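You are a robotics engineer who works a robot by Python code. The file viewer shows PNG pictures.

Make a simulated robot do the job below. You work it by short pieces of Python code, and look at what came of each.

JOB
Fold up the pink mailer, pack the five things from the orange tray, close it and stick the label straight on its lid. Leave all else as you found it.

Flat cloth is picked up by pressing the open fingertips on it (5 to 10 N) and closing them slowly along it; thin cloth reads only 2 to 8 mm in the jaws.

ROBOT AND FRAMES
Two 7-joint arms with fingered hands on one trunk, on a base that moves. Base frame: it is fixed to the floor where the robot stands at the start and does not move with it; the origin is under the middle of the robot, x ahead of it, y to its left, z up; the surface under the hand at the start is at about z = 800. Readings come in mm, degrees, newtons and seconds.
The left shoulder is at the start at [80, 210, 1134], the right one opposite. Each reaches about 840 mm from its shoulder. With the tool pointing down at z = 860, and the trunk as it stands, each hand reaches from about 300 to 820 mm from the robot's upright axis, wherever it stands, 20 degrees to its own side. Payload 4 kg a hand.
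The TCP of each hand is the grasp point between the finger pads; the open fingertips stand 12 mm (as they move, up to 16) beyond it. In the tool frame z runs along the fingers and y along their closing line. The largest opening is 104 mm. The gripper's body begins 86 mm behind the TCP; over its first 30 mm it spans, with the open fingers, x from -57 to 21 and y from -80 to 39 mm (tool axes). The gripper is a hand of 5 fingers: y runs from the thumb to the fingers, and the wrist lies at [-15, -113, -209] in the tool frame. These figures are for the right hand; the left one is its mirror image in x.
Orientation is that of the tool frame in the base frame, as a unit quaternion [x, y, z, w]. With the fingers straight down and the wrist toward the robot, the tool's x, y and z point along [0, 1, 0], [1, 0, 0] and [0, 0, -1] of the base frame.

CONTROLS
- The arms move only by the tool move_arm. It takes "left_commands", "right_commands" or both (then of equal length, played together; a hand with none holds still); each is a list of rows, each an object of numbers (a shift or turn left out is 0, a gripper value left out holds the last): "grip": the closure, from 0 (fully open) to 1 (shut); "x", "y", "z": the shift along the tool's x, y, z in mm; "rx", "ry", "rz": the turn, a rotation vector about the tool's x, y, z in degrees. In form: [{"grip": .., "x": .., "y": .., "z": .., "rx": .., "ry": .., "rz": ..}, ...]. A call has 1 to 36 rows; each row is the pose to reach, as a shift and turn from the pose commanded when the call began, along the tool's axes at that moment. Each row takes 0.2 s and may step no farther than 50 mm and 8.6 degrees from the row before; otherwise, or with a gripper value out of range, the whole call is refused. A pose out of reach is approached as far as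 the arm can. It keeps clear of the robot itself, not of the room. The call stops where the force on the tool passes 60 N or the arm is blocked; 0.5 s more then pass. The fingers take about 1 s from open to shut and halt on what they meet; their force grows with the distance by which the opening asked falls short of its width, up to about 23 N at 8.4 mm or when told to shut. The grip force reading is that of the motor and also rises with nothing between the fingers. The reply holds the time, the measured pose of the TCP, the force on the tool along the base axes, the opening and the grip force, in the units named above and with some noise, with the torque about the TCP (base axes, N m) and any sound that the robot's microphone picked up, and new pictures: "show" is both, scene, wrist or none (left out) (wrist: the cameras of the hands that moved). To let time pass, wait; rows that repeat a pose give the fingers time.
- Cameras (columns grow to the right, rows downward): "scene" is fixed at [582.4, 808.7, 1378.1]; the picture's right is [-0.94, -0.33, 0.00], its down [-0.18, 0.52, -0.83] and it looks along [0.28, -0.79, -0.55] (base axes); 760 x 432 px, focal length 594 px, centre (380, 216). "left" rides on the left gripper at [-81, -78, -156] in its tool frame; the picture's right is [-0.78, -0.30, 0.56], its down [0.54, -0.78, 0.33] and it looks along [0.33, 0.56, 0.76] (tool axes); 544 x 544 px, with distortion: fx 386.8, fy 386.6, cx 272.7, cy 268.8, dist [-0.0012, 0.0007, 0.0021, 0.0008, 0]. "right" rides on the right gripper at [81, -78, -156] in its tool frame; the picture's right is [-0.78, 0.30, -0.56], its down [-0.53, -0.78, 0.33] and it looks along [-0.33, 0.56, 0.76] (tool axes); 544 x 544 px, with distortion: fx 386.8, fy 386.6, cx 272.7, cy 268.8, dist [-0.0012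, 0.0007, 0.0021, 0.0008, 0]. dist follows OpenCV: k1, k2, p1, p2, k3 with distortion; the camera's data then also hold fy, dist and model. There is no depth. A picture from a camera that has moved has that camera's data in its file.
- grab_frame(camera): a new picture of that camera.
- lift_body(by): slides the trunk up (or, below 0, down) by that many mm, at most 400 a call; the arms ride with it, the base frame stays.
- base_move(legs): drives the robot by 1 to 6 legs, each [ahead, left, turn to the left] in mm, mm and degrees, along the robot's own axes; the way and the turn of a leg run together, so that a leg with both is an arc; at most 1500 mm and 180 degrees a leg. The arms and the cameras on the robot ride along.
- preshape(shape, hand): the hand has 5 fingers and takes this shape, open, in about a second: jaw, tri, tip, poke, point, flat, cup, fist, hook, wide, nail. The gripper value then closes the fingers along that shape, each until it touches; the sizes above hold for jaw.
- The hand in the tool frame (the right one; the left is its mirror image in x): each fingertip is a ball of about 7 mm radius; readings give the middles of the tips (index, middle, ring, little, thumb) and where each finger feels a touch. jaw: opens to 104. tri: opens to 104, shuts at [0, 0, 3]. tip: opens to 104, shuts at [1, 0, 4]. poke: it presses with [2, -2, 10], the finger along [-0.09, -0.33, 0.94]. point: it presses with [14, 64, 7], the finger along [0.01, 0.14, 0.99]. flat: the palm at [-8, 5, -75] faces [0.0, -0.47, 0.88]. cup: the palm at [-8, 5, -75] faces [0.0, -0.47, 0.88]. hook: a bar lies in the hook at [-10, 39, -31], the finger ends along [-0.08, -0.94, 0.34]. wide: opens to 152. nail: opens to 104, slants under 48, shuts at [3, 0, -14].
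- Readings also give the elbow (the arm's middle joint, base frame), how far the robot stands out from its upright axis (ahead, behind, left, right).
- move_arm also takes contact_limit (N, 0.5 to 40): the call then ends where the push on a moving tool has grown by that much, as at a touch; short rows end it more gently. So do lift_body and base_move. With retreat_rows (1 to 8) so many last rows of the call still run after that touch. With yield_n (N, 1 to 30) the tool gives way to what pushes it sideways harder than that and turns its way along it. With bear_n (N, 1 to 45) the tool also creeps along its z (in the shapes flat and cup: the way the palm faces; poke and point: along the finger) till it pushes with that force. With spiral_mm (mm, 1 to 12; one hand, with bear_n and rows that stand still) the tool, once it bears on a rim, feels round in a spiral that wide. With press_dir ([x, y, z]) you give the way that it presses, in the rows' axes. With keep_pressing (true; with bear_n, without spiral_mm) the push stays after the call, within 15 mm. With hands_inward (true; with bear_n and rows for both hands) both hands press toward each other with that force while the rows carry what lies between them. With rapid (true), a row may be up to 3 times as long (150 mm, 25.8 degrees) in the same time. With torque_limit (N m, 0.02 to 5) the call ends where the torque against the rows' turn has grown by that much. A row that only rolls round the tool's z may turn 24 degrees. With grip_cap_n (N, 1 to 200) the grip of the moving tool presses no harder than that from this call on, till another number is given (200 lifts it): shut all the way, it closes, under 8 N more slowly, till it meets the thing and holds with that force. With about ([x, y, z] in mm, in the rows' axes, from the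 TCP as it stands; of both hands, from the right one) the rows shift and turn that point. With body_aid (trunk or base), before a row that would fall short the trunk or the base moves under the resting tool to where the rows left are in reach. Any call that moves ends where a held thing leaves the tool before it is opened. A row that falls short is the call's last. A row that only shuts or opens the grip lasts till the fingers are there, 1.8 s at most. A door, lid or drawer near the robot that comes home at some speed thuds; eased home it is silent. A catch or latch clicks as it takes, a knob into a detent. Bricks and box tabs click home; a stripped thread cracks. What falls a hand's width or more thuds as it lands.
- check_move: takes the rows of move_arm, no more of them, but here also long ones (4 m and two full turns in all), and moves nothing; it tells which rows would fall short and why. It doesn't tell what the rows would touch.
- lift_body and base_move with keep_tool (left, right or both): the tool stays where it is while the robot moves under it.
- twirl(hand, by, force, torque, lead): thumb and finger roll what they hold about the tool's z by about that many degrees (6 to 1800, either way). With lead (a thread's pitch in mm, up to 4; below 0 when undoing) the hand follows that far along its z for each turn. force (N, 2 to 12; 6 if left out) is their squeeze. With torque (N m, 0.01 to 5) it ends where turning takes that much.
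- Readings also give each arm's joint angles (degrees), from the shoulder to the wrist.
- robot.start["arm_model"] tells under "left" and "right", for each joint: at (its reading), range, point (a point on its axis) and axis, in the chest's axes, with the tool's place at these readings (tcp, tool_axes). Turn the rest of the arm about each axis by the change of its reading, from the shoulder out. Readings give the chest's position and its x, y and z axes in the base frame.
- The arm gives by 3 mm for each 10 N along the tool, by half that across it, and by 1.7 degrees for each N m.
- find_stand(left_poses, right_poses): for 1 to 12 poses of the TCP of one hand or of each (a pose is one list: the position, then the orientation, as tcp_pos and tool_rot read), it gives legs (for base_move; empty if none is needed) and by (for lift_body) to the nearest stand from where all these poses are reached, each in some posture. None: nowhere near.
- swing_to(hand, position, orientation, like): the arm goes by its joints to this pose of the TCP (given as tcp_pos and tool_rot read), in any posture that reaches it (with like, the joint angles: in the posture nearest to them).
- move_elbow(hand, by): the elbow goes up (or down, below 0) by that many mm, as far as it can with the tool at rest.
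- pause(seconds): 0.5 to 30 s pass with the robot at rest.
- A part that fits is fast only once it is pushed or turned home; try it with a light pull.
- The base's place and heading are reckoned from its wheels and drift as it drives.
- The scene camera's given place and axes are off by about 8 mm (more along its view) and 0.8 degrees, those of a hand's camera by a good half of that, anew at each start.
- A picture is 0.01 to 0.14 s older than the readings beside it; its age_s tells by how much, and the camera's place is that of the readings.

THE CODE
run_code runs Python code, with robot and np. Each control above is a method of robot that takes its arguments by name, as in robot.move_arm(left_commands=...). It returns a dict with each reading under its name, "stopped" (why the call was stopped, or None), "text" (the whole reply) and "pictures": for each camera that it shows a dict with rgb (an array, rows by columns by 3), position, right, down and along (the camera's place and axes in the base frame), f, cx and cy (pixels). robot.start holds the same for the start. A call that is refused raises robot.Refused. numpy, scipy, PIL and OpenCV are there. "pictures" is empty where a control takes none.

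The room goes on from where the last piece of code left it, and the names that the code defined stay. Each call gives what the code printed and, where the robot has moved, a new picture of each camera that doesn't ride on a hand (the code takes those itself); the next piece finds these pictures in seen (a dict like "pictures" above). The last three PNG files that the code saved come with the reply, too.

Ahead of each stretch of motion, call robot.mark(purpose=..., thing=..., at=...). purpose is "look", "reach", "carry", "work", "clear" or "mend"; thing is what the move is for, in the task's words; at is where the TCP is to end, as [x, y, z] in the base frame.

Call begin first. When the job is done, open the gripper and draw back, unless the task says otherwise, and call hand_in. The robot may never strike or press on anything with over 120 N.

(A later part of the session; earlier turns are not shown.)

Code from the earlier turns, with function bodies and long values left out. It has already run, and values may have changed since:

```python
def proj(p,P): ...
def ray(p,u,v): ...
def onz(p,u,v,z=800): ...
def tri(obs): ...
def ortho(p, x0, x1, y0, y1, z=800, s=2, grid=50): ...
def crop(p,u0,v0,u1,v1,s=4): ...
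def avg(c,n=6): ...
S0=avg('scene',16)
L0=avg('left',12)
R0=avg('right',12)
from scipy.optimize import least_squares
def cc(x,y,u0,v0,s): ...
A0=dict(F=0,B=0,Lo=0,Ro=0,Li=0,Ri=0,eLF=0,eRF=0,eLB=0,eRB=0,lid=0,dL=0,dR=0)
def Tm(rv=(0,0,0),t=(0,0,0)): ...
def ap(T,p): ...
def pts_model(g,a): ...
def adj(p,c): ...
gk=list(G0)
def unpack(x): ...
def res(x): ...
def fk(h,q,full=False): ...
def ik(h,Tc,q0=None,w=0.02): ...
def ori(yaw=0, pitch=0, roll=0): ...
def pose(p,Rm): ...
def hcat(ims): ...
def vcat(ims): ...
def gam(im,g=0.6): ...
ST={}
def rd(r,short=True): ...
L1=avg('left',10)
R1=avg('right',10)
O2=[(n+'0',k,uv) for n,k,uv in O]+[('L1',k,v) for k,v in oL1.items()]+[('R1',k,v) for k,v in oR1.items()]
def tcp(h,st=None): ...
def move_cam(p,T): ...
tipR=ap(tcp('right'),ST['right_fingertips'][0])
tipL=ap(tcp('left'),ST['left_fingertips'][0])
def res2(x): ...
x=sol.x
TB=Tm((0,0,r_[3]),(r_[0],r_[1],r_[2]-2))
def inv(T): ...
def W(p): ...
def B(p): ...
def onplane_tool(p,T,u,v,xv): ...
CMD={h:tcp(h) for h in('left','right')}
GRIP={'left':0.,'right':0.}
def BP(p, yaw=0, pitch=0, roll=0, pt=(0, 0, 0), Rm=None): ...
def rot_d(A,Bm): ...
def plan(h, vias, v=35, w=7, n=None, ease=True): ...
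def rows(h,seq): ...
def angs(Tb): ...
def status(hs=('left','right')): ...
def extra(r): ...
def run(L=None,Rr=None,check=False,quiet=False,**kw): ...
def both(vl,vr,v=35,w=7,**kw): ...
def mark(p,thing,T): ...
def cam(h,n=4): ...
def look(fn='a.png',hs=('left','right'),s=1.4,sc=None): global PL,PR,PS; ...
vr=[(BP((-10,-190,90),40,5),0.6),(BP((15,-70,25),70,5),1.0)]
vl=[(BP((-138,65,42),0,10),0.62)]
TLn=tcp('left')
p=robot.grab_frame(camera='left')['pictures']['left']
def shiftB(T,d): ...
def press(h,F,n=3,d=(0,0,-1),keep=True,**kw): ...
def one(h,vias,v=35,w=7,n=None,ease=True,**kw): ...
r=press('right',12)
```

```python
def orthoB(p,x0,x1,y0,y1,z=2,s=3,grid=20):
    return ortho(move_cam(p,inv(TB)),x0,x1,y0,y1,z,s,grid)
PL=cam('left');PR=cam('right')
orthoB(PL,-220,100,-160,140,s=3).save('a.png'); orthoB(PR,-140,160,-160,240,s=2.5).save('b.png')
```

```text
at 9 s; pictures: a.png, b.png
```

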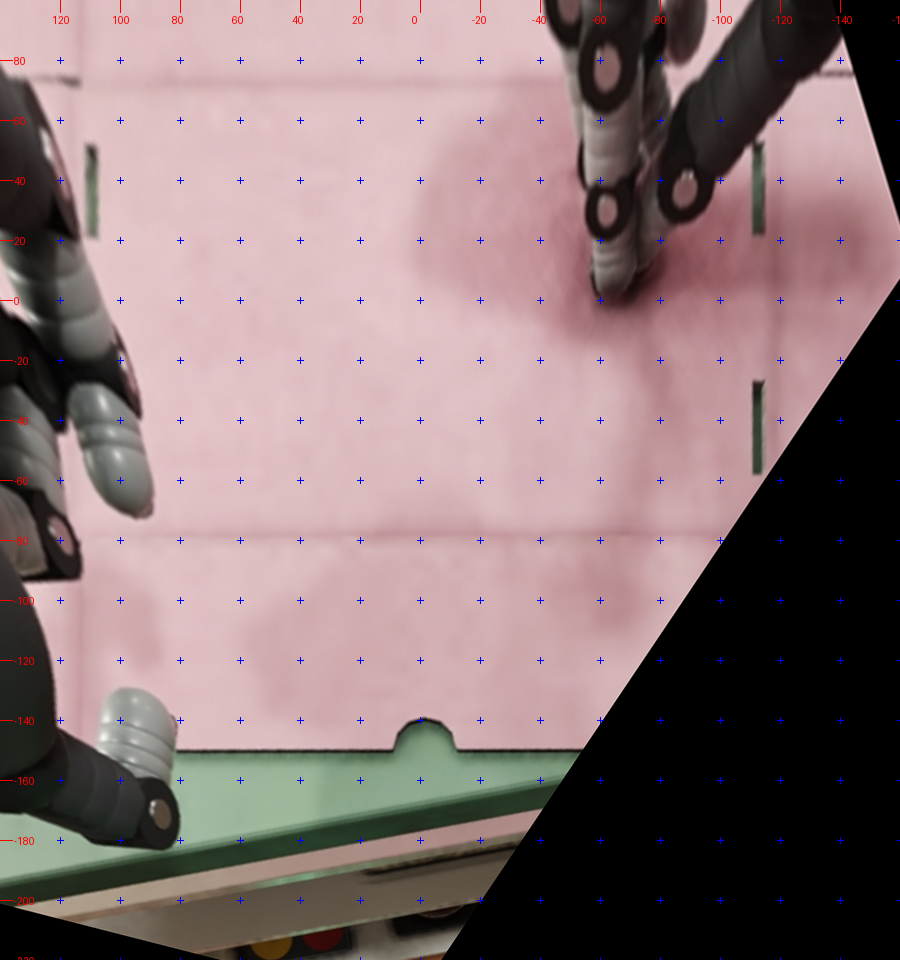

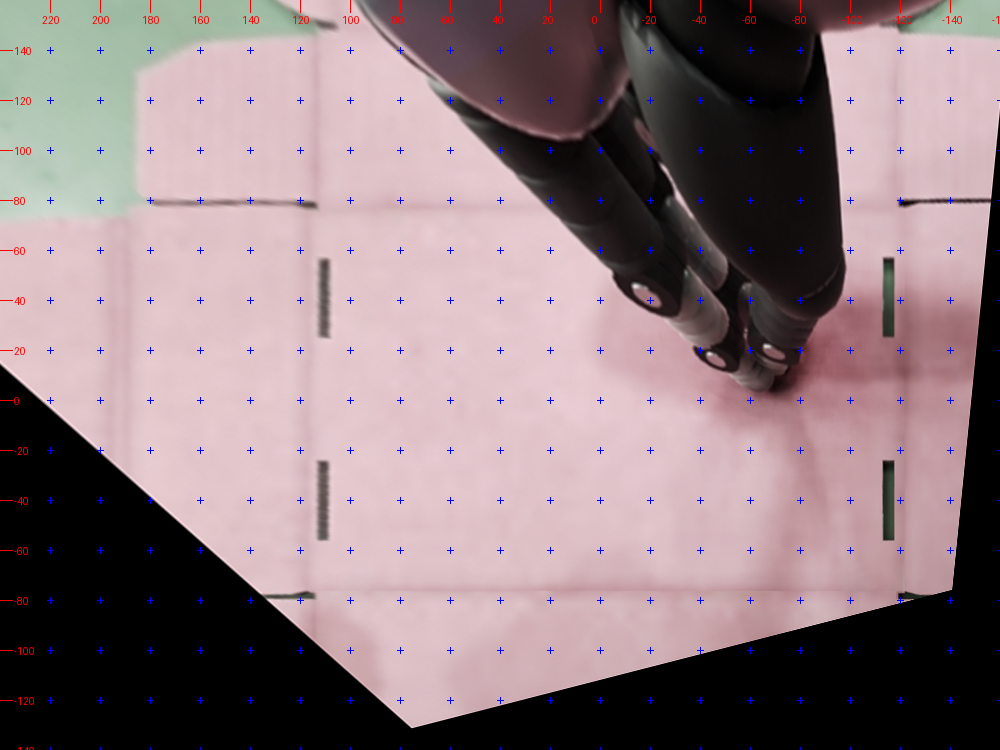

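```python
def o2px(p,uv,x1,y1,s,z=2): return tuple(proj(p,W([x1-uv[1]/s,y1-uv[0]/s,z])))
L2=robot.grab_frame(camera='left')['pictures']['left']; R2=robot.grab_frame(camera='right')['pictures']['right']
O3=O2+[('L2',k,o2px(PL,v,100,140,3)) for k,v in {'s1LB':(90,146),'s0LB':(93,237),'s1RB':(758,143),'s0RB':(759,235),'s0RF':(758,381),'s1RF':(758,473),'baseLB':(80,83),'nL':(392,749),'nR':(458,749)}.items()]
O3+=[('R2',k,o2px(PR,v,160,240,2.5)) for k,v in {'s1LB':(324,259),'s0LB':(324,337),'s0LF':(323,461),'s1LF':(323,540),'s1RB':(888,257),'s0RB':(888,336),'s0RF':(888,461),'s1RF':(888,541),'baseLB':(317,206),'baseLF':(315,595),'baseRB':(899,203),'baseRF':(899,595)}.items()]
thL=ap(tcp('left'),ST['left_fingertips'][4]); ixL=ap(tcp('left'),ST['left_fingertips'][0])
def res3(x):
    g=dict(zip(gk,x[:len(gk)])); r=x[len(gk):]; b=r[:4]; c={'S':r[4:10],'L':r[10:16],'R':r[16:22]}; od=r[22:25]; ex=r[25:61].reshape(6,6)
    P=pts_model(g,A0); P['nL']=np.array([-g['hd']-g['Hf'],11,0]); P['nR']=np.array([-g['hd']-g['Hf'],-11,0])
    T=Tm((0,0,b[3]),b[:3]); To=Tm((0,0,0),(180,86,0))@Tm((0,0,od[2]),(od[0],od[1],0))@Tm((0,0,0),(-180,-86,0))
    cams={'S0':move_cam(adj(S0,c['S']),To),'L0':move_cam(adj(L0,c['L']+ex[0]),To),'R0':move_cam(adj(R0,c['R']+ex[1]),To),'L1':adj(L1,c['L']+ex[2]),'R1':adj(R1,c['R']+ex[3]),'L2':adj(L2,c['L']+ex[4]),'R2':adj(R2,c['R']+ex[5])}
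    e=[(proj(cams[n],ap(T,P[k]))-uv)/0.5 for n,k,uv in O3]
    e+=[(proj(adj(R1,c['R']),tipR)-cc(1168,975,0,0,4))/2,(proj(adj(L1,c['L']),tipL)-cc(24,1016,250,0,4))/2,
        (proj(adj(L2,c['L']),thL)-cc(338,212,230,365,7))/1.5,(proj(adj(L2,c['L']),ixL)-cc(1038-700,455,200,230,7))/1.5,(proj(cams['S0'],thL)-cc(695,648,525,180,12))/1.]
    pr=[c['S']/np.array([6,6,12,.6,.6,.6]),c['L']/np.array([3,3,4,.35,.35,.35]),c['R']/np.array([3,3,4,.35,.35,.35]),od/np.array([4,4,.4]),(ex/np.array([.5,.5,.5,.08,.08,.08])).ravel(),[(b[2]-804.7)/1,(g['hw']-g['hb']-3)/1,(g['Hb']-71)/5]]
    res3.cams=cams
    return np.concatenate(e+pr)
sol=least_squares(res3,np.concatenate([x,np.zeros(12)]),loss='soft_l1'); x3=sol.x; rr=res3(x3)
GEO=dict(zip(gk,x3[:len(gk)].tolist())); r_=x3[len(gk):]
print({k:round(v,1) for k,v in GEO.items()}); print('box',r_[:4]); print('cal',np.round(r_[4:22].reshape(3,6),2).tolist(),'odo',r_[22:25],'ex',r_[25:61].reshape(6,6))
print('rms',np.sqrt(((rr[:2*len(O3)]*.5)**2).mean()),rr[2*len(O3):2*len(O3)+10])
CAL={'left':r_[10:16].copy(),'right':r_[16:22].copy()}; SC=res3.cams['S0']; CAMS=dict(res3.cams)
TB=Tm((0,0,r_[3]),(r_[0],r_[1],r_[2]-2)); status()
```

```text
{'hw': 121.1, 'hd': 79.0, 'hb': 118.1, 'Ho': 72.8, 'ou': 78.6, 'Hi': 76.7, 'iu': 71.3, 'Hf': 71.2, 'Hb': 73.0, 'e1v': 72.0, 'e1h': 53.0, 'e2v': 47.1, 'e2h': 65.9, 'e0h': 70.1, 'lw': 110.1, 'll': 148.6, 'd1u': 120.2, 'd1v': 62.9, 'd2u': 64.9, 'd2v': 63.0, 's0': 25.1, 's1': 56.9, 'sv': 113.9}
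box [665.3 -95.9 804.1 -20.6]
cal [[3.21, -0.04, -11.62, -0.46, -0.14, 0.2], [-1.6, -3.5, -4.36, 0.19, 0.22, -0.02], [-0.89, 1.69, 5.32, 0.09, -0.11, -0.32]] odo [-2.6 -2.  -0.3] ex [[-0.   0.4  0.  -0.1  0.   0. ]
 [ 0.3 -0.   0.2 -0.   0.   0. ]
 [ 0.6 -1.1  1.4  0.   0.  -0.1]
 [-0.1  0.1 -0.3  0.  -0.  -0. ]
 [-0.6  0.  -1.2  0.1 -0.1  0. ]
 [-0.1 -0.2  0.1  0.  -0.  -0. ]]
rms 0.3798475593551486 [-0.5  1.2  1.7 -0.3 -0.   1.4 -0.9 -0.7  0.3  1. ]
left tcp [-140.9   66.5   44.3] ypr [-0.2  9.8  0.1] F [-0.6  0.3  0.8] gap 39.9 gf 0.1 idx [-116.5   64.5   62.6] thumb [-170.4   64.7   54.5] q [-22, -2, -18, 129, -29, -88, 31] err 2.5
right tcp [ 13.8 -68.8  13.2] ypr [69.8  5.6 -0.4] F [-2.3  0.2 12.4] gap 0.1 gf 23.3 idx [  7.9 -61.7   9.5] thumb [ 13.5 -69.1  11.9] q [0, 34, -3, 79, 40, -93, -58] err 0.0
at 9 s; pictures: none, as the robot has not moved
```

```python
NAIL=np.array([-2,-24,-5.])
mark('reach','pink mailer (front wall edge)',BP((-159,65,0),0,5,pt=NAIL))
r=one('left',[BP((-161,65,12),0,5,pt=NAIL)],v=20,quiet=True)
r=one('left',[BP((-160,65,-8),0,5,pt=NAIL)],v=3,ease=False,contact_limit=2.5)
print(ap(inv(TB)@tcp('left'),NAIL))
PL=cam('left');PS=cam('scene')
gam(hcat([crop(PL,220,330,360,490,6),crop(PS,530,200,620,280,10)]),0.8).save('a.png')
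```

```text
> left_touch: [[-4.8, 23.0, -6.1], -, -, -, -]
  > right_still pressing with: 12
  > left joints allow a turn about the tool's z of: [260.0, -50.0]
  > stopped in row 7 (left hand): the force on the tool changed by as much as was asked; the commanded pose now lies on the row's line, as far along as the tool got
STOPPED stopped in row 7 (left hand): the force on the tool changed by as much as was asked; the commanded pose now lies on the row's line, as far along as the tool got
left tcp [-135.9   69.2   -8.1] ypr [ 0.1  4.6 -0.2] F [0.8 0.1 0.5] gap 40.0 gf 0.1 idx [-109.9   67.4    7.9] thumb [-162.9   67.7    5. ] q [-20, -5, -16, 122, -24, -82, 32] err 0.0
[-160.2   67.2   -5.1]
at 13 s; pictures: scene, a.png
```

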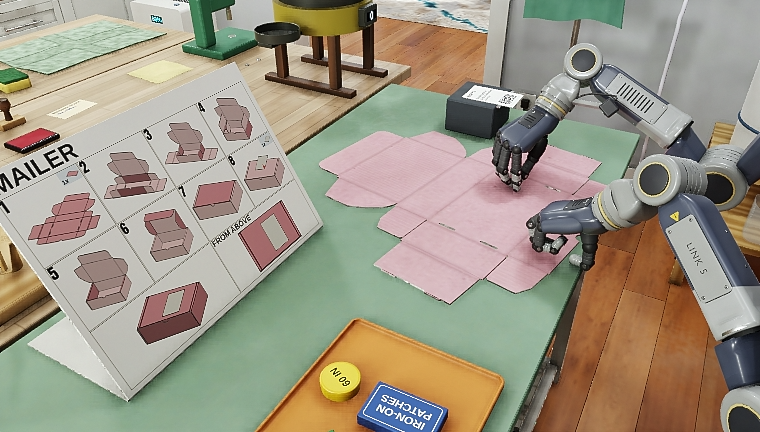

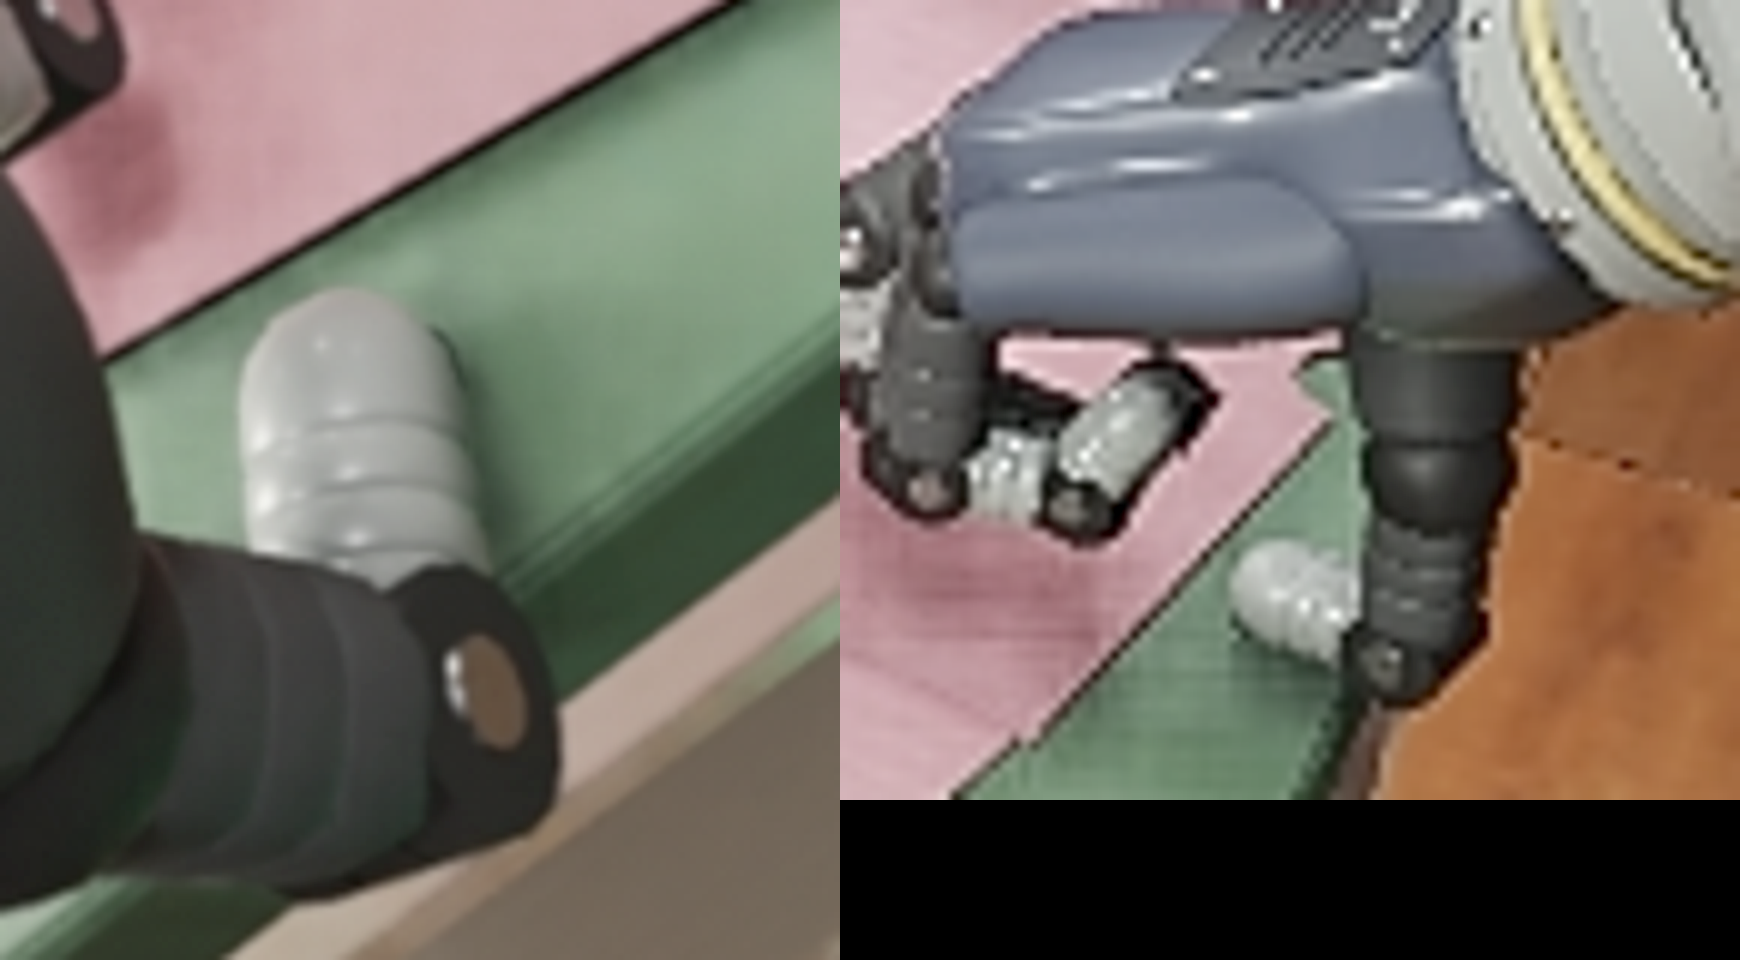

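```python
NAIL=np.array([-2,-23,-7.3])
print(ap(inv(TB)@tcp('left'),NAIL))
seq=plan('left',[BP((-158,67,-2.7),0,7.2,pt=NAIL)],n=2,ease=False)
dt=CMD['left'][:3,:3].T@np.array([0,0,-1.])
r=run(seq+seq[-1:]*3,None,bear_n=2.5,press_dir=dt.tolist())
print(ap(inv(TB)@tcp('left'),NAIL),ST['left_fingertips'])
```

```text
[-159.4   67.2   -2.7]
  > left_mean force: [-0.26, 0.21, 3.76]
  > left_touch: [-, -, -, -, [3.1, -30.4, -8.8]]
  > right_mean force: [-1.27, 0.96, 11.63]
  > right_still pressing with: 12
  > left joints allow a turn about the tool's z of: [110.0, -50.0]
left tcp [-135.7   67.8   -7.1] ypr [0.1 7.  0.3] F [-0.2 -0.2  3.3] gap 39.8 gf 0.2 idx [-110.3   67.    10. ] thumb [-165.4   66.9    3.6] q [-20, -6, -16, 123, -27, -80, 33] err 0.0
[-159.4   65.7   -2.7] [[-0.8, 27.3, -13.9], [9.7, -3.9, -46.2], [25.1, -7.2, -55.4], [36.7, -8.6, -63.0], [-0.8, -28.1, -14.3]]
at 14 s; pictures: scene
```

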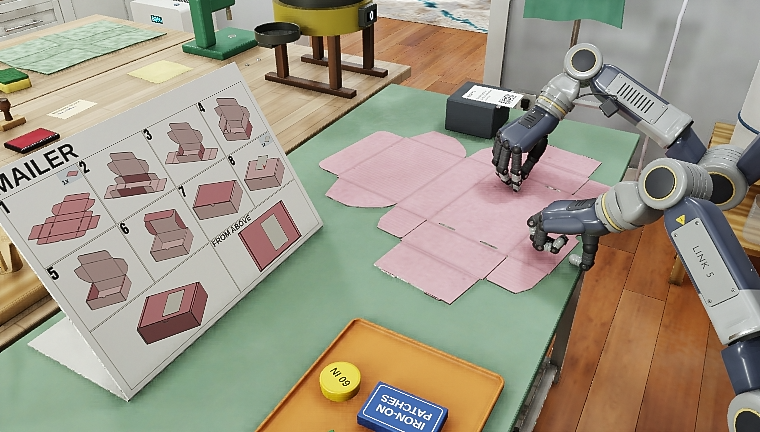

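```python
mark('work','pink mailer (front wall)',shiftB(CMD['left'],(14,0,0)))
def slide(h,d,n,F=2.0,**kw):
    seq=plan(h,[shiftB(CMD[h],d)],n=n,ease=False); dt=CMD[h][:3,:3].T@np.array([0,0,-1.])
    return run(seq if h=='left' else None,seq if h=='right' else None,bear_n=F,press_dir=dt.tolist(),**kw)
r=slide('left',(13,0,0),5)
print(ap(inv(TB)@tcp('left'),NAIL),ST['left_fingertips'])
PL=cam('left');PS=cam('scene')
gam(hcat([crop(PL,220,330,360,490,6),crop(PS,520,200,610,280,10)]),0.8).save('a.png')
```

```text
> left_touch: [-, -, -, -, [1.6, -26.6, -6.8]]
  > right_still pressing with: 12
  > left joints allow a turn about the tool's z of: [110.0, -50.0]
left tcp [-122.6   69.1   -4.6] ypr [ 0.1  7.1 -0. ] F [-4.9  0.7  2.6] gap 40.3 gf 0.1 idx [-97.3  68.3  12.6] thumb [-152.9   67.4    6.5] q [-20, -4, -16, 121, -25, -80, 31] err 0.0
[-146.4   67.    -0.2] [[-0.8, 27.3, -13.9], [9.7, -3.9, -46.2], [25.1, -7.2, -55.4], [36.7, -8.6, -63.0], [-1.6, -28.6, -14.8]]
at 15 s; pictures: scene, a.png
```

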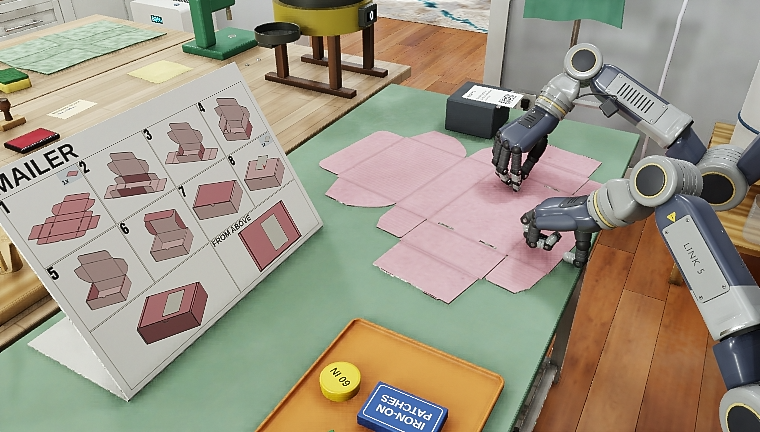

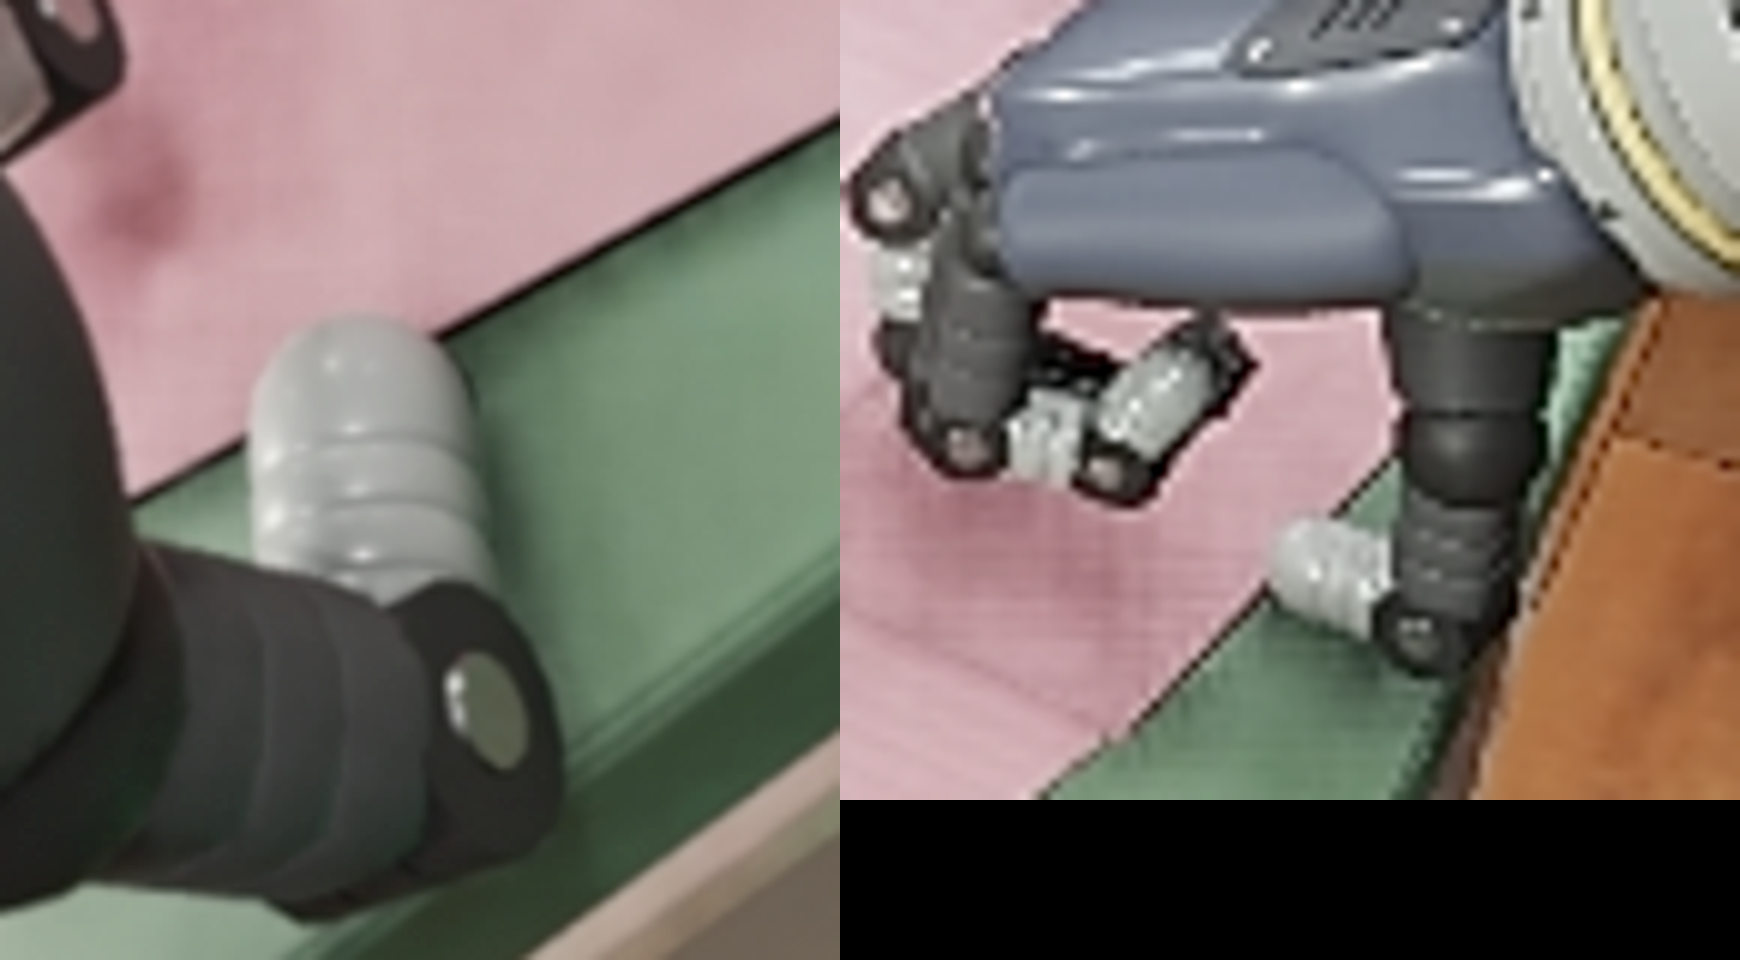

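```python
T0=CMD['left'].copy()
def arcd(r,a0,a1): return np.array([-r*np.cos(np.radians(a1))+r*np.cos(np.radians(a0)),0,r*np.sin(np.radians(a1))-r*np.sin(np.radians(a0))])
seq=[(shiftB(T0,arcd(71,0,a)+[0.3,0,0]),0.62) for a in(2,5,8,11,11,11)]
r=run(seq,None)
print(ST['left_fingertips'])
PL=cam('left');PS=cam('scene')
gam(hcat([crop(PL,200,200,544,500,3),crop(PS,470,180,620,310,6)]),0.8).save('a.png')
```

```text
> left_mean force: [0.01, -0.48, 0.11]
  > right_mean force: [1.37, -0.32, 11.61]
  > right_still pressing with: 12
  > left joints allow a turn about the tool's z of: [260.0, -50.0]
left tcp [-119.9   67.3    9.4] ypr [0.1 7.4 0. ] F [ 0.6 -0.5 -1.3] gap 38.6 gf 0.0 idx [-94.6  66.6  26.7] thumb [-148.2   65.1   20.7] q [-20, -2, -16, 122, -25, -82, 30] err 2.1
[[-0.8, 27.3, -13.9], [9.7, -3.9, -46.2], [25.1, -7.2, -55.4], [36.7, -8.6, -63.0], [-2.2, -26.6, -14.9]]
at 17 s; pictures: scene, a.png
```

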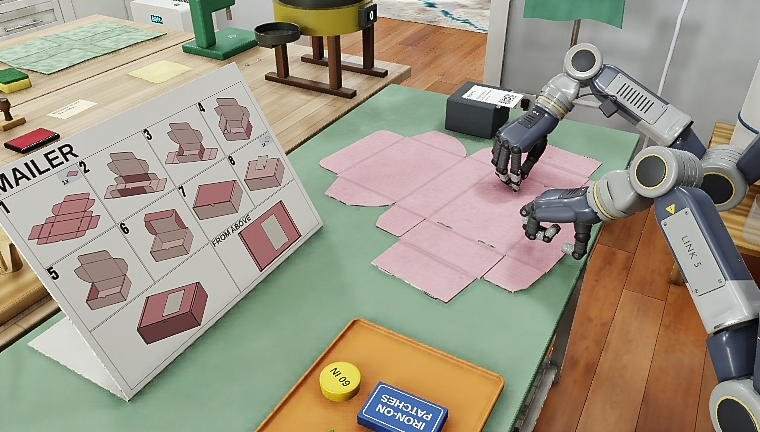

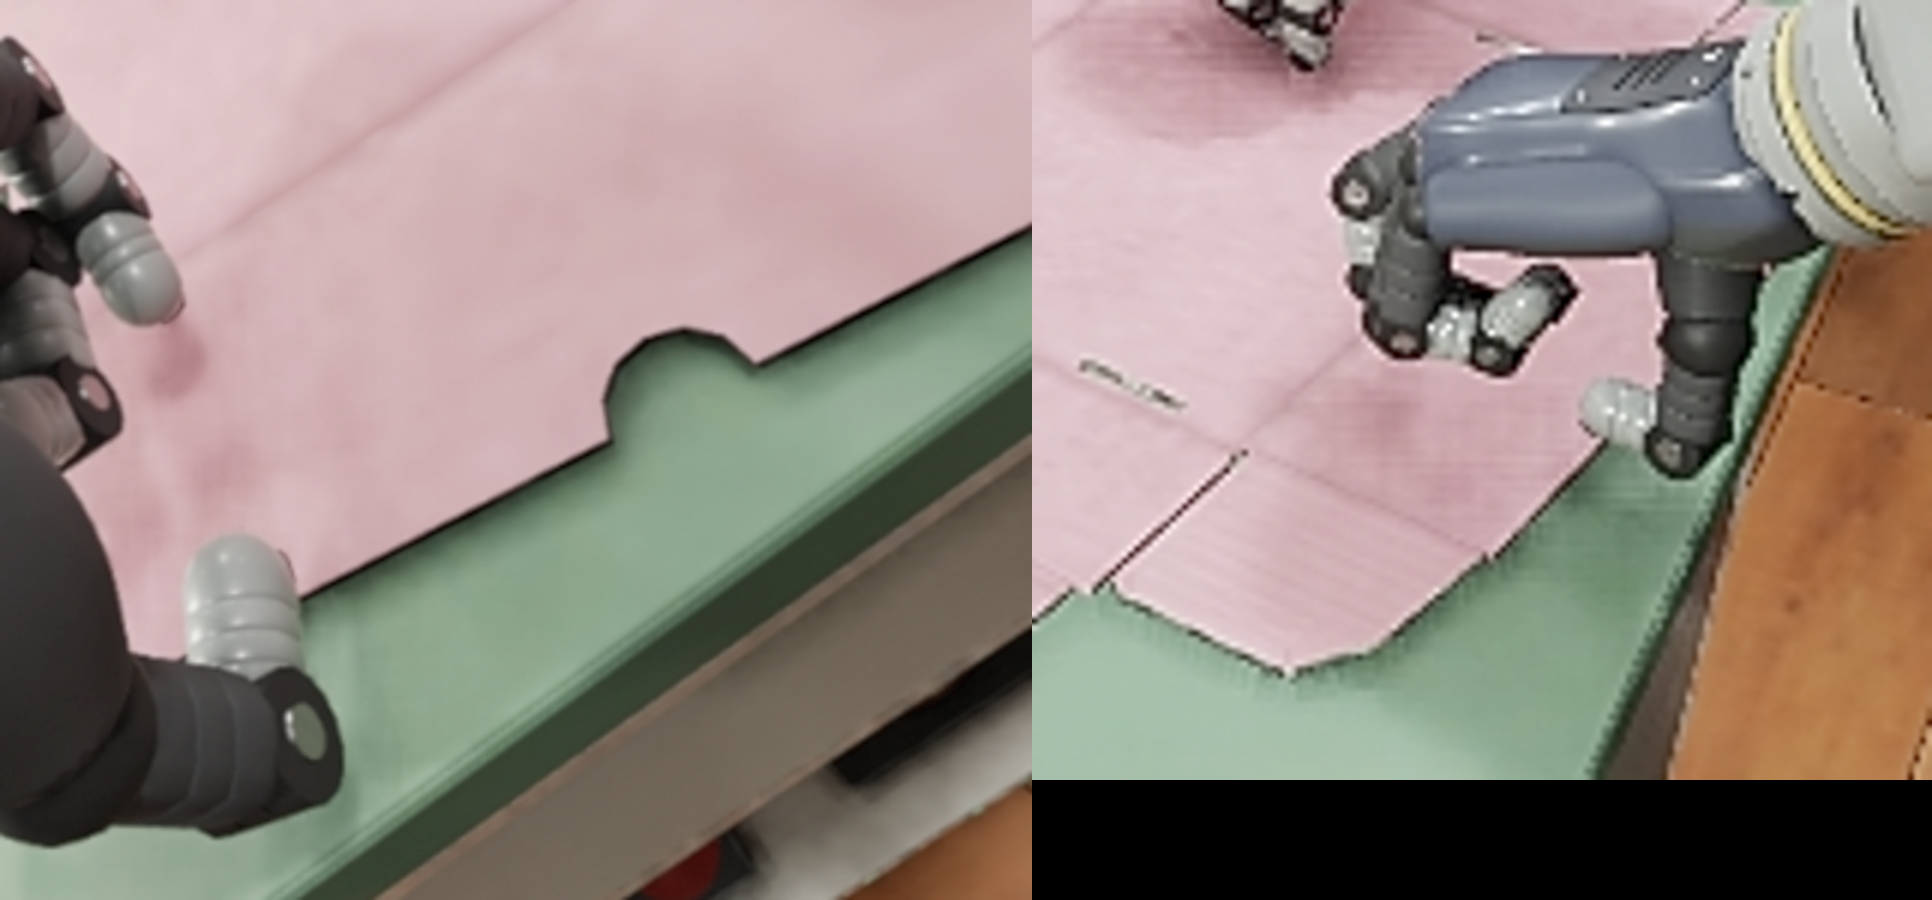

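```python
TLn=tcp('left'); PL=cam('left',16); PR=cam('right',8)
c_=np.array(ST['left_fingertips'][4]); print(c_,proj(PL,ap(TLn,c_)))
gam(crop(PL,252,370,308,426,14),0.8).save('a.png')
orthoB(PL,-200,100,-140,140,s=2.5).save('b.png'); orthoB(PR,-100,100,-140,140,s=2.5).save('c.png')
```

```text
[ -2.2 -26.6 -14.9] [279.9 391.3]
at 17 s; pictures: a.png, b.png, c.png
```

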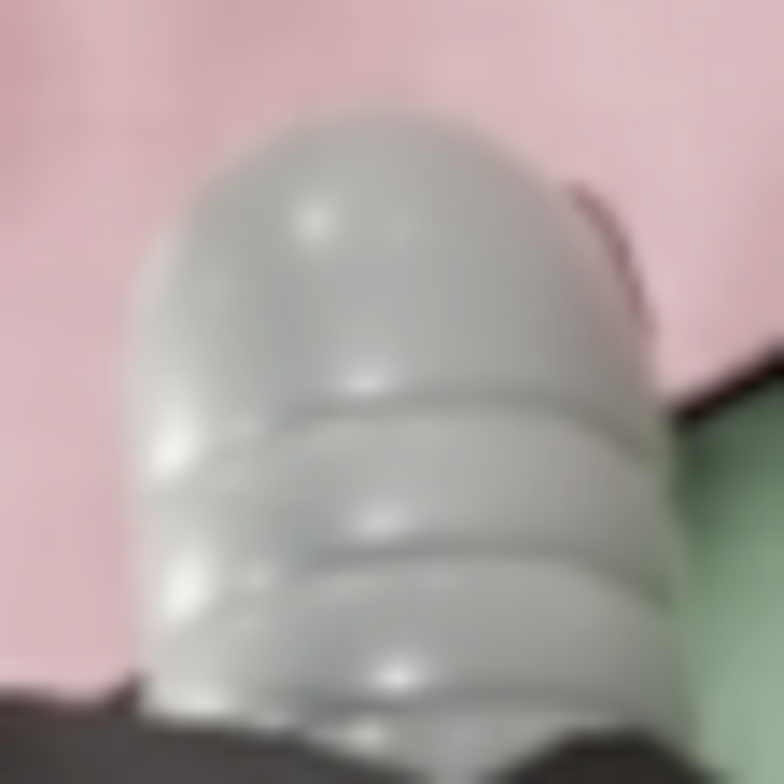

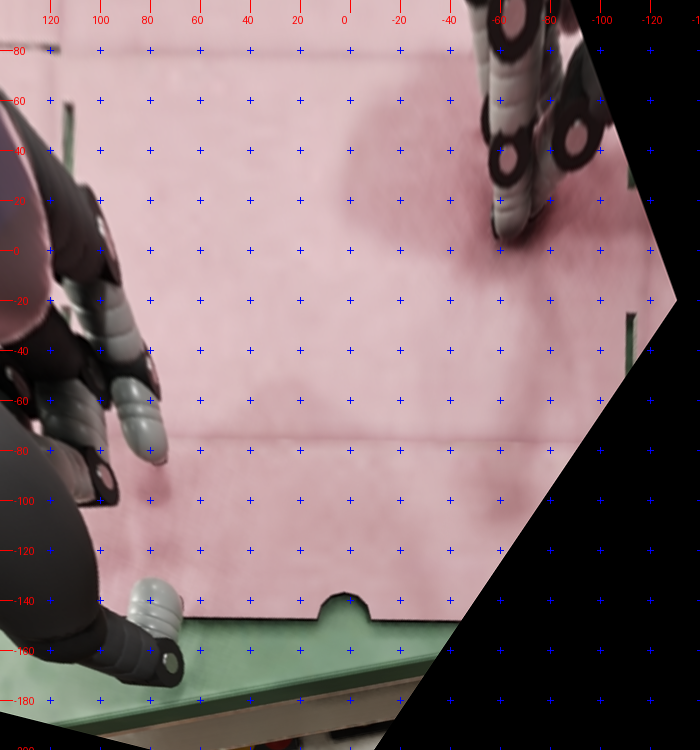

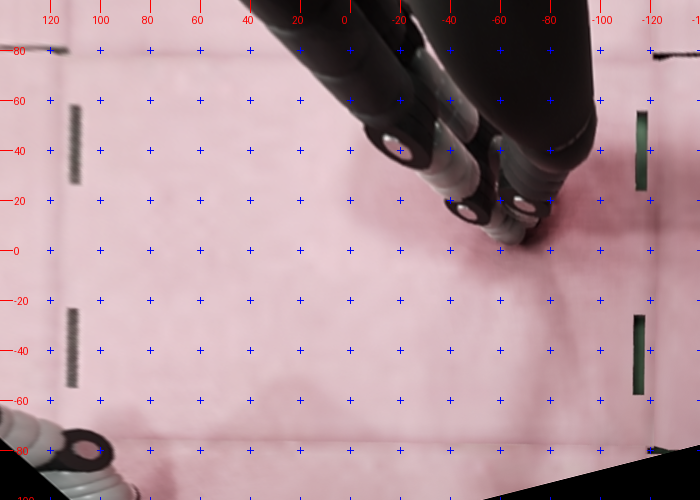

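```python
NC=np.array([2.2,-22.5,-7.0])   # the thumb nail's leading corner, left hand
mark('mend','pink mailer (front wall edge)',BP((-148,50,-3),-35,6.5,pt=NC))
r=press('right',22,n=3,quiet=True)
r=one('left',[BP((-156,52,8),-30,6.5,pt=NC),BP((-155,50,2),-35,6.5,pt=NC)],v=20,quiet=True)
r=one('left',[BP((-154,50,-8),-35,6.5,pt=NC)],v=2.5,ease=False,contact_limit=3)
r=press('left',4,keep=False)
print(ap(inv(TB)@tcp('left'),NC),ST['left_fingertips'][4])
```

```text
> right_still pressing with: 22
  > right_touch: [[6.8, 3.5, 7.6], -, -, -, -]
  > left joints allow a turn about the tool's z of: [230.0, -80.0]
  > stopped in row 3 (left hand): the force on the tool changed by as much as was asked; the commanded pose now lies on the row's line, as far along as the tool got
STOPPED stopped in row 3 (left hand): the force on the tool changed by as much as was asked; the commanded pose now lies on the row's line, as far along as the tool got
left tcp [-137.6   32.8   -5.3] ypr [-35.    6.8   0.5] F [-0.2 -0.2  0.3] gap 38.6 gf 0.0 idx [-117.3   17.4   11.7] thumb [-162.    47.     6.3] q [-15, -5, -8, 122, 7, -74, -11] err 0.0
  > left_mean force: [-0.32, 0.27, 3.22]
  > left_touch: [-, -, -, -, [1.6, -29.8, -8.0]]
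  > right_mean force: [-3.72, 1.18, 21.83]
  > right_still pressing with: 22
  > right_touch: [[7.5, 4.2, 7.4], -, -, -, -]
  > left joints allow a turn about the tool's z of: [230.0, -80.0]
left tcp [-135.3   34.    -6.2] ypr [-35.    6.6   0.5] F [ 0.1 -0.9  2.5] gap 39.8 gf 0.1 idx [-115.    18.6   10.7] thumb [-159.5   49.2    6.8] q [-15, -5, -8, 122, 7, -74, -11] err 0.0
[-153.    49.    -1.8] [-1.3, -26.9, -16.2]
at 23 s; pictures: scene
```

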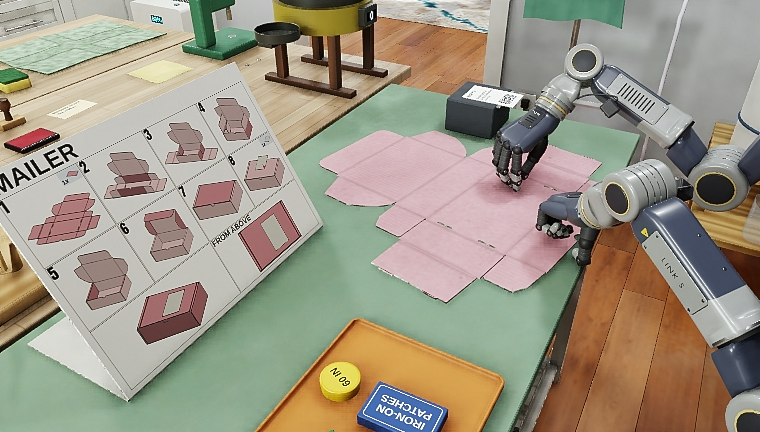

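```python
mark('work','pink mailer (front wall)',shiftB(CMD['left'],(9,0,0)))
r=one('left',[shiftB(CMD['left'],(10,0,-0.6))],v=1.5,ease=False,contact_limit=7)
print(ap(inv(TB)@tcp('left'),NC),ST['left_fingertips'][4])
PL=cam('left');PS=cam('scene')
gam(hcat([crop(PL,220,330,360,490,6),crop(PS,520,200,610,280,10)]),0.8).save('a.png')
```

```text
> left_touch: [-, -, -, -, [2.5, -28.9, -8.1]]
  > right_still pressing with: 22
  > right_touch: [[7.1, 4.1, 7.6], -, -, -, -]
  > left joints allow a turn about the tool's z of: [220.0, -90.0]
left tcp [-127.3   33.4   -6.5] ypr [-34.9   6.8   0.5] F [-2.3  1.4  4.2] gap 39.8 gf 0.1 idx [-107.    18.1   10.5] thumb [-152.8   48.6    5.3] q [-15, -3, -8, 120, 8, -74, -11] err 2.1
[-145.1   48.5   -2.2] [-2.0, -28.0, -15.2]
at 24 s; pictures: scene, a.png
```

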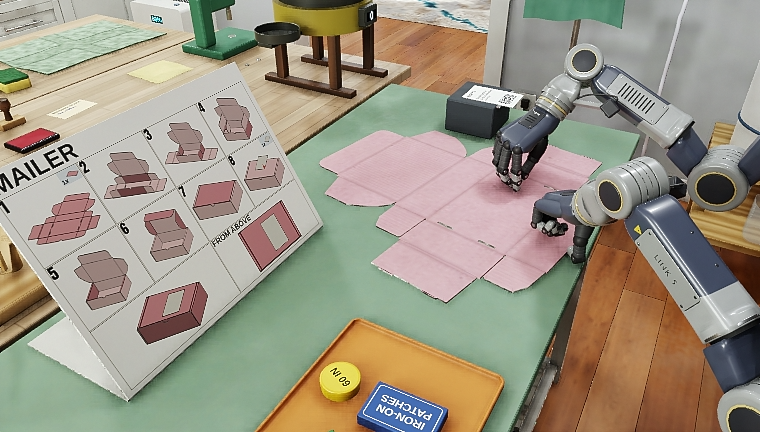

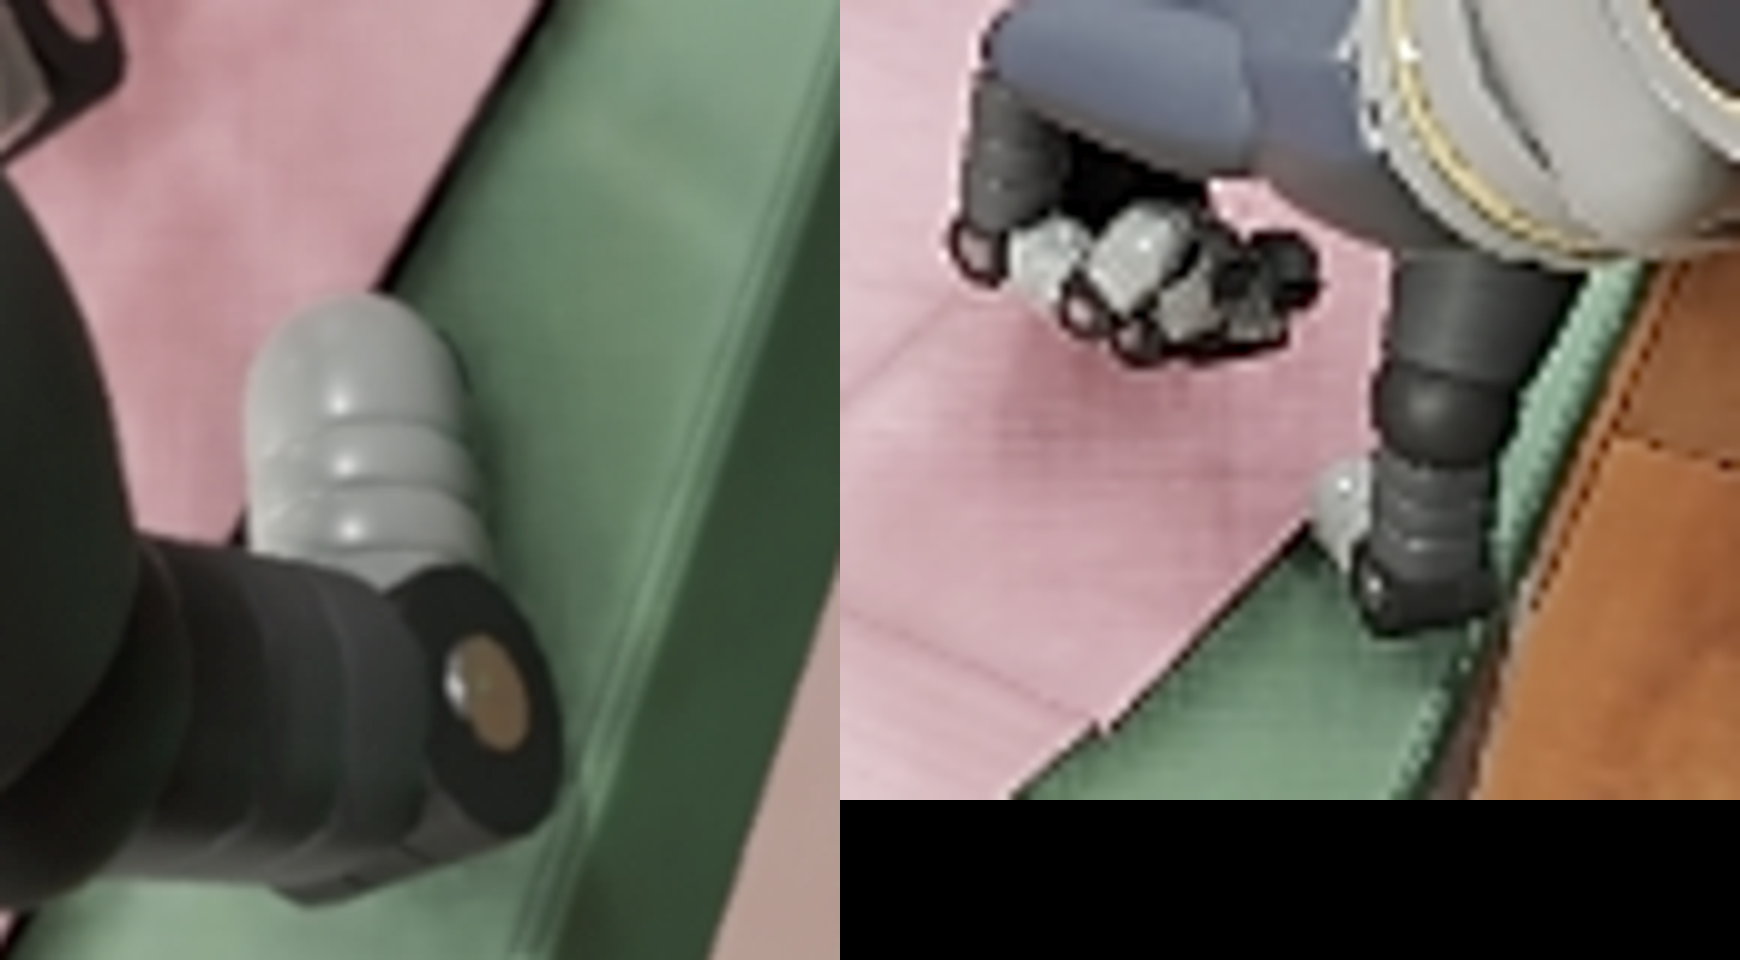

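```python
r=one('left',[shiftB(CMD['left'],(5,0,0))],v=1.0,ease=False,contact_limit=6)
print(ap(inv(TB)@tcp('left'),NC),ST['left_fingertips'][4])
PL=cam('left');PS=cam('scene')
gam(hcat([crop(PL,220,330,360,490,6),crop(PS,520,200,610,280,10)]),0.8).save('a.png')
```

```text
> left_touch: [-, -, -, -, [-0.2, -27.4, -7.7]]
  > right_still pressing with: 22
  > right_touch: [[6.6, 3.4, 7.2], -, -, -, -]
  > left joints allow a turn about the tool's z of: [220.0, -90.0]
left tcp [-124.6   33.6   -5.4] ypr [-35.1   6.6   0.5] F [-4.7  2.4  6.8] gap 40.4 gf 0.0 idx [-104.3   18.2   11.5] thumb [-151.8   47.8    6.5] q [-14, -2, -8, 120, 8, -75, -12] err 4.5
[-142.3   48.7   -1. ] [-3.9, -28.8, -15.4]
at 25 s; pictures: scene, a.png
```

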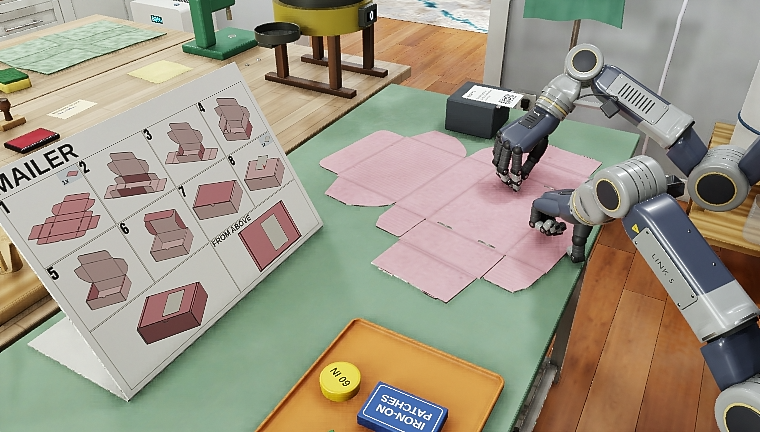

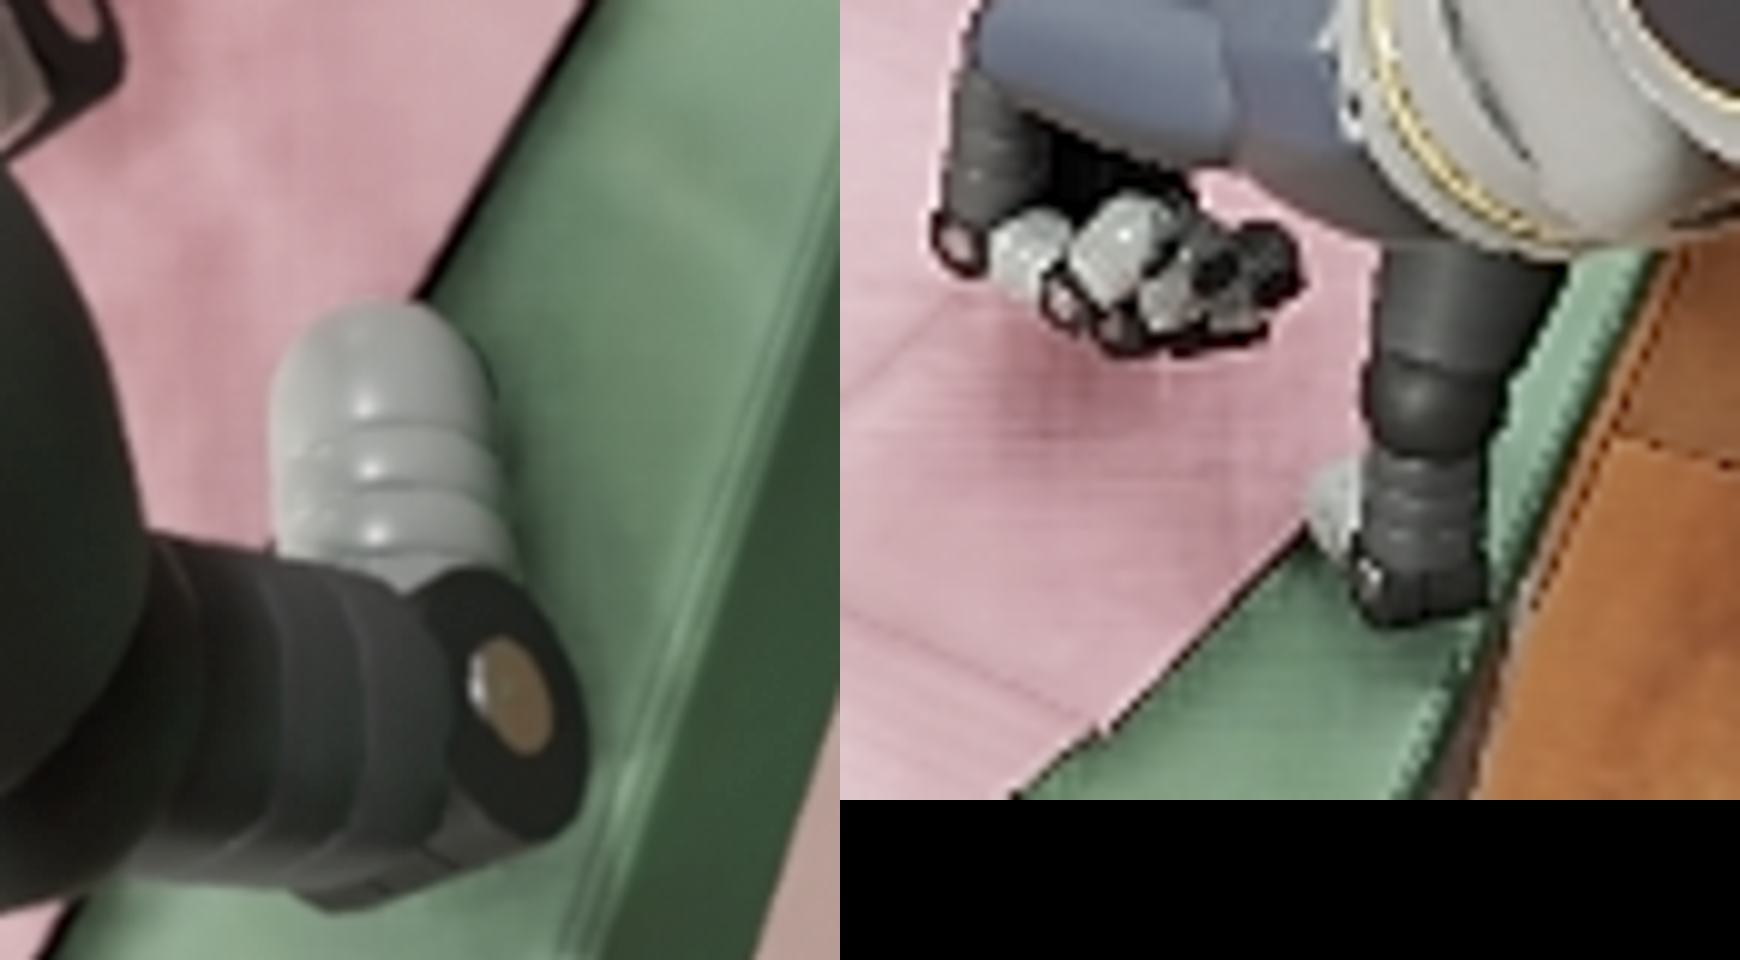

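```python
T0=CMD['left'].copy()
seq=[(shiftB(T0,arcd(71,0,a)+[dx,0,0]),0.62) for a,dx in((1.5,0),(3,0),(5,0.3),(7,0.6),(10,1),(13,1),(13,1),(13,1))]
r=run(seq,None)
print(ST['left_fingertips'])
PL=cam('left');PS=cam('scene')
gam(hcat([crop(PL,200,200,544,500,3),crop(PS,470,180,620,310,6)]),0.8).save('a.png')
```

```text
> left_mean force: [-5.55, 4.66, -1.61]
  > left_touch: [-, -, -, -, [-1.4, -23.5, -8.5]]
  > right_mean force: [4.06, -1.07, 20.49]
  > right_still pressing with: 22
  > right_touch: [[6.2, 3.0, 7.9], -, -, -, -]
  > left joints allow a turn about the tool's z of: [220.0, -80.0]
left tcp [-120.4   34.4    5.4] ypr [-35.1   6.6   0.4] F [-6.2  2.4 -2.4] gap 40.3 gf 0.0 idx [-100.1   19.    22.3] thumb [-147.4   48.2   16.4] q [-14, 0, -8, 120, 8, -78, -11] err 4.8
[[-0.8, 27.3, -13.9], [9.7, -3.9, -46.2], [25.1, -7.2, -55.4], [36.7, -8.6, -63.0], [-4.2, -28.5, -14.4]]
at 27 s; pictures: scene, a.png
```

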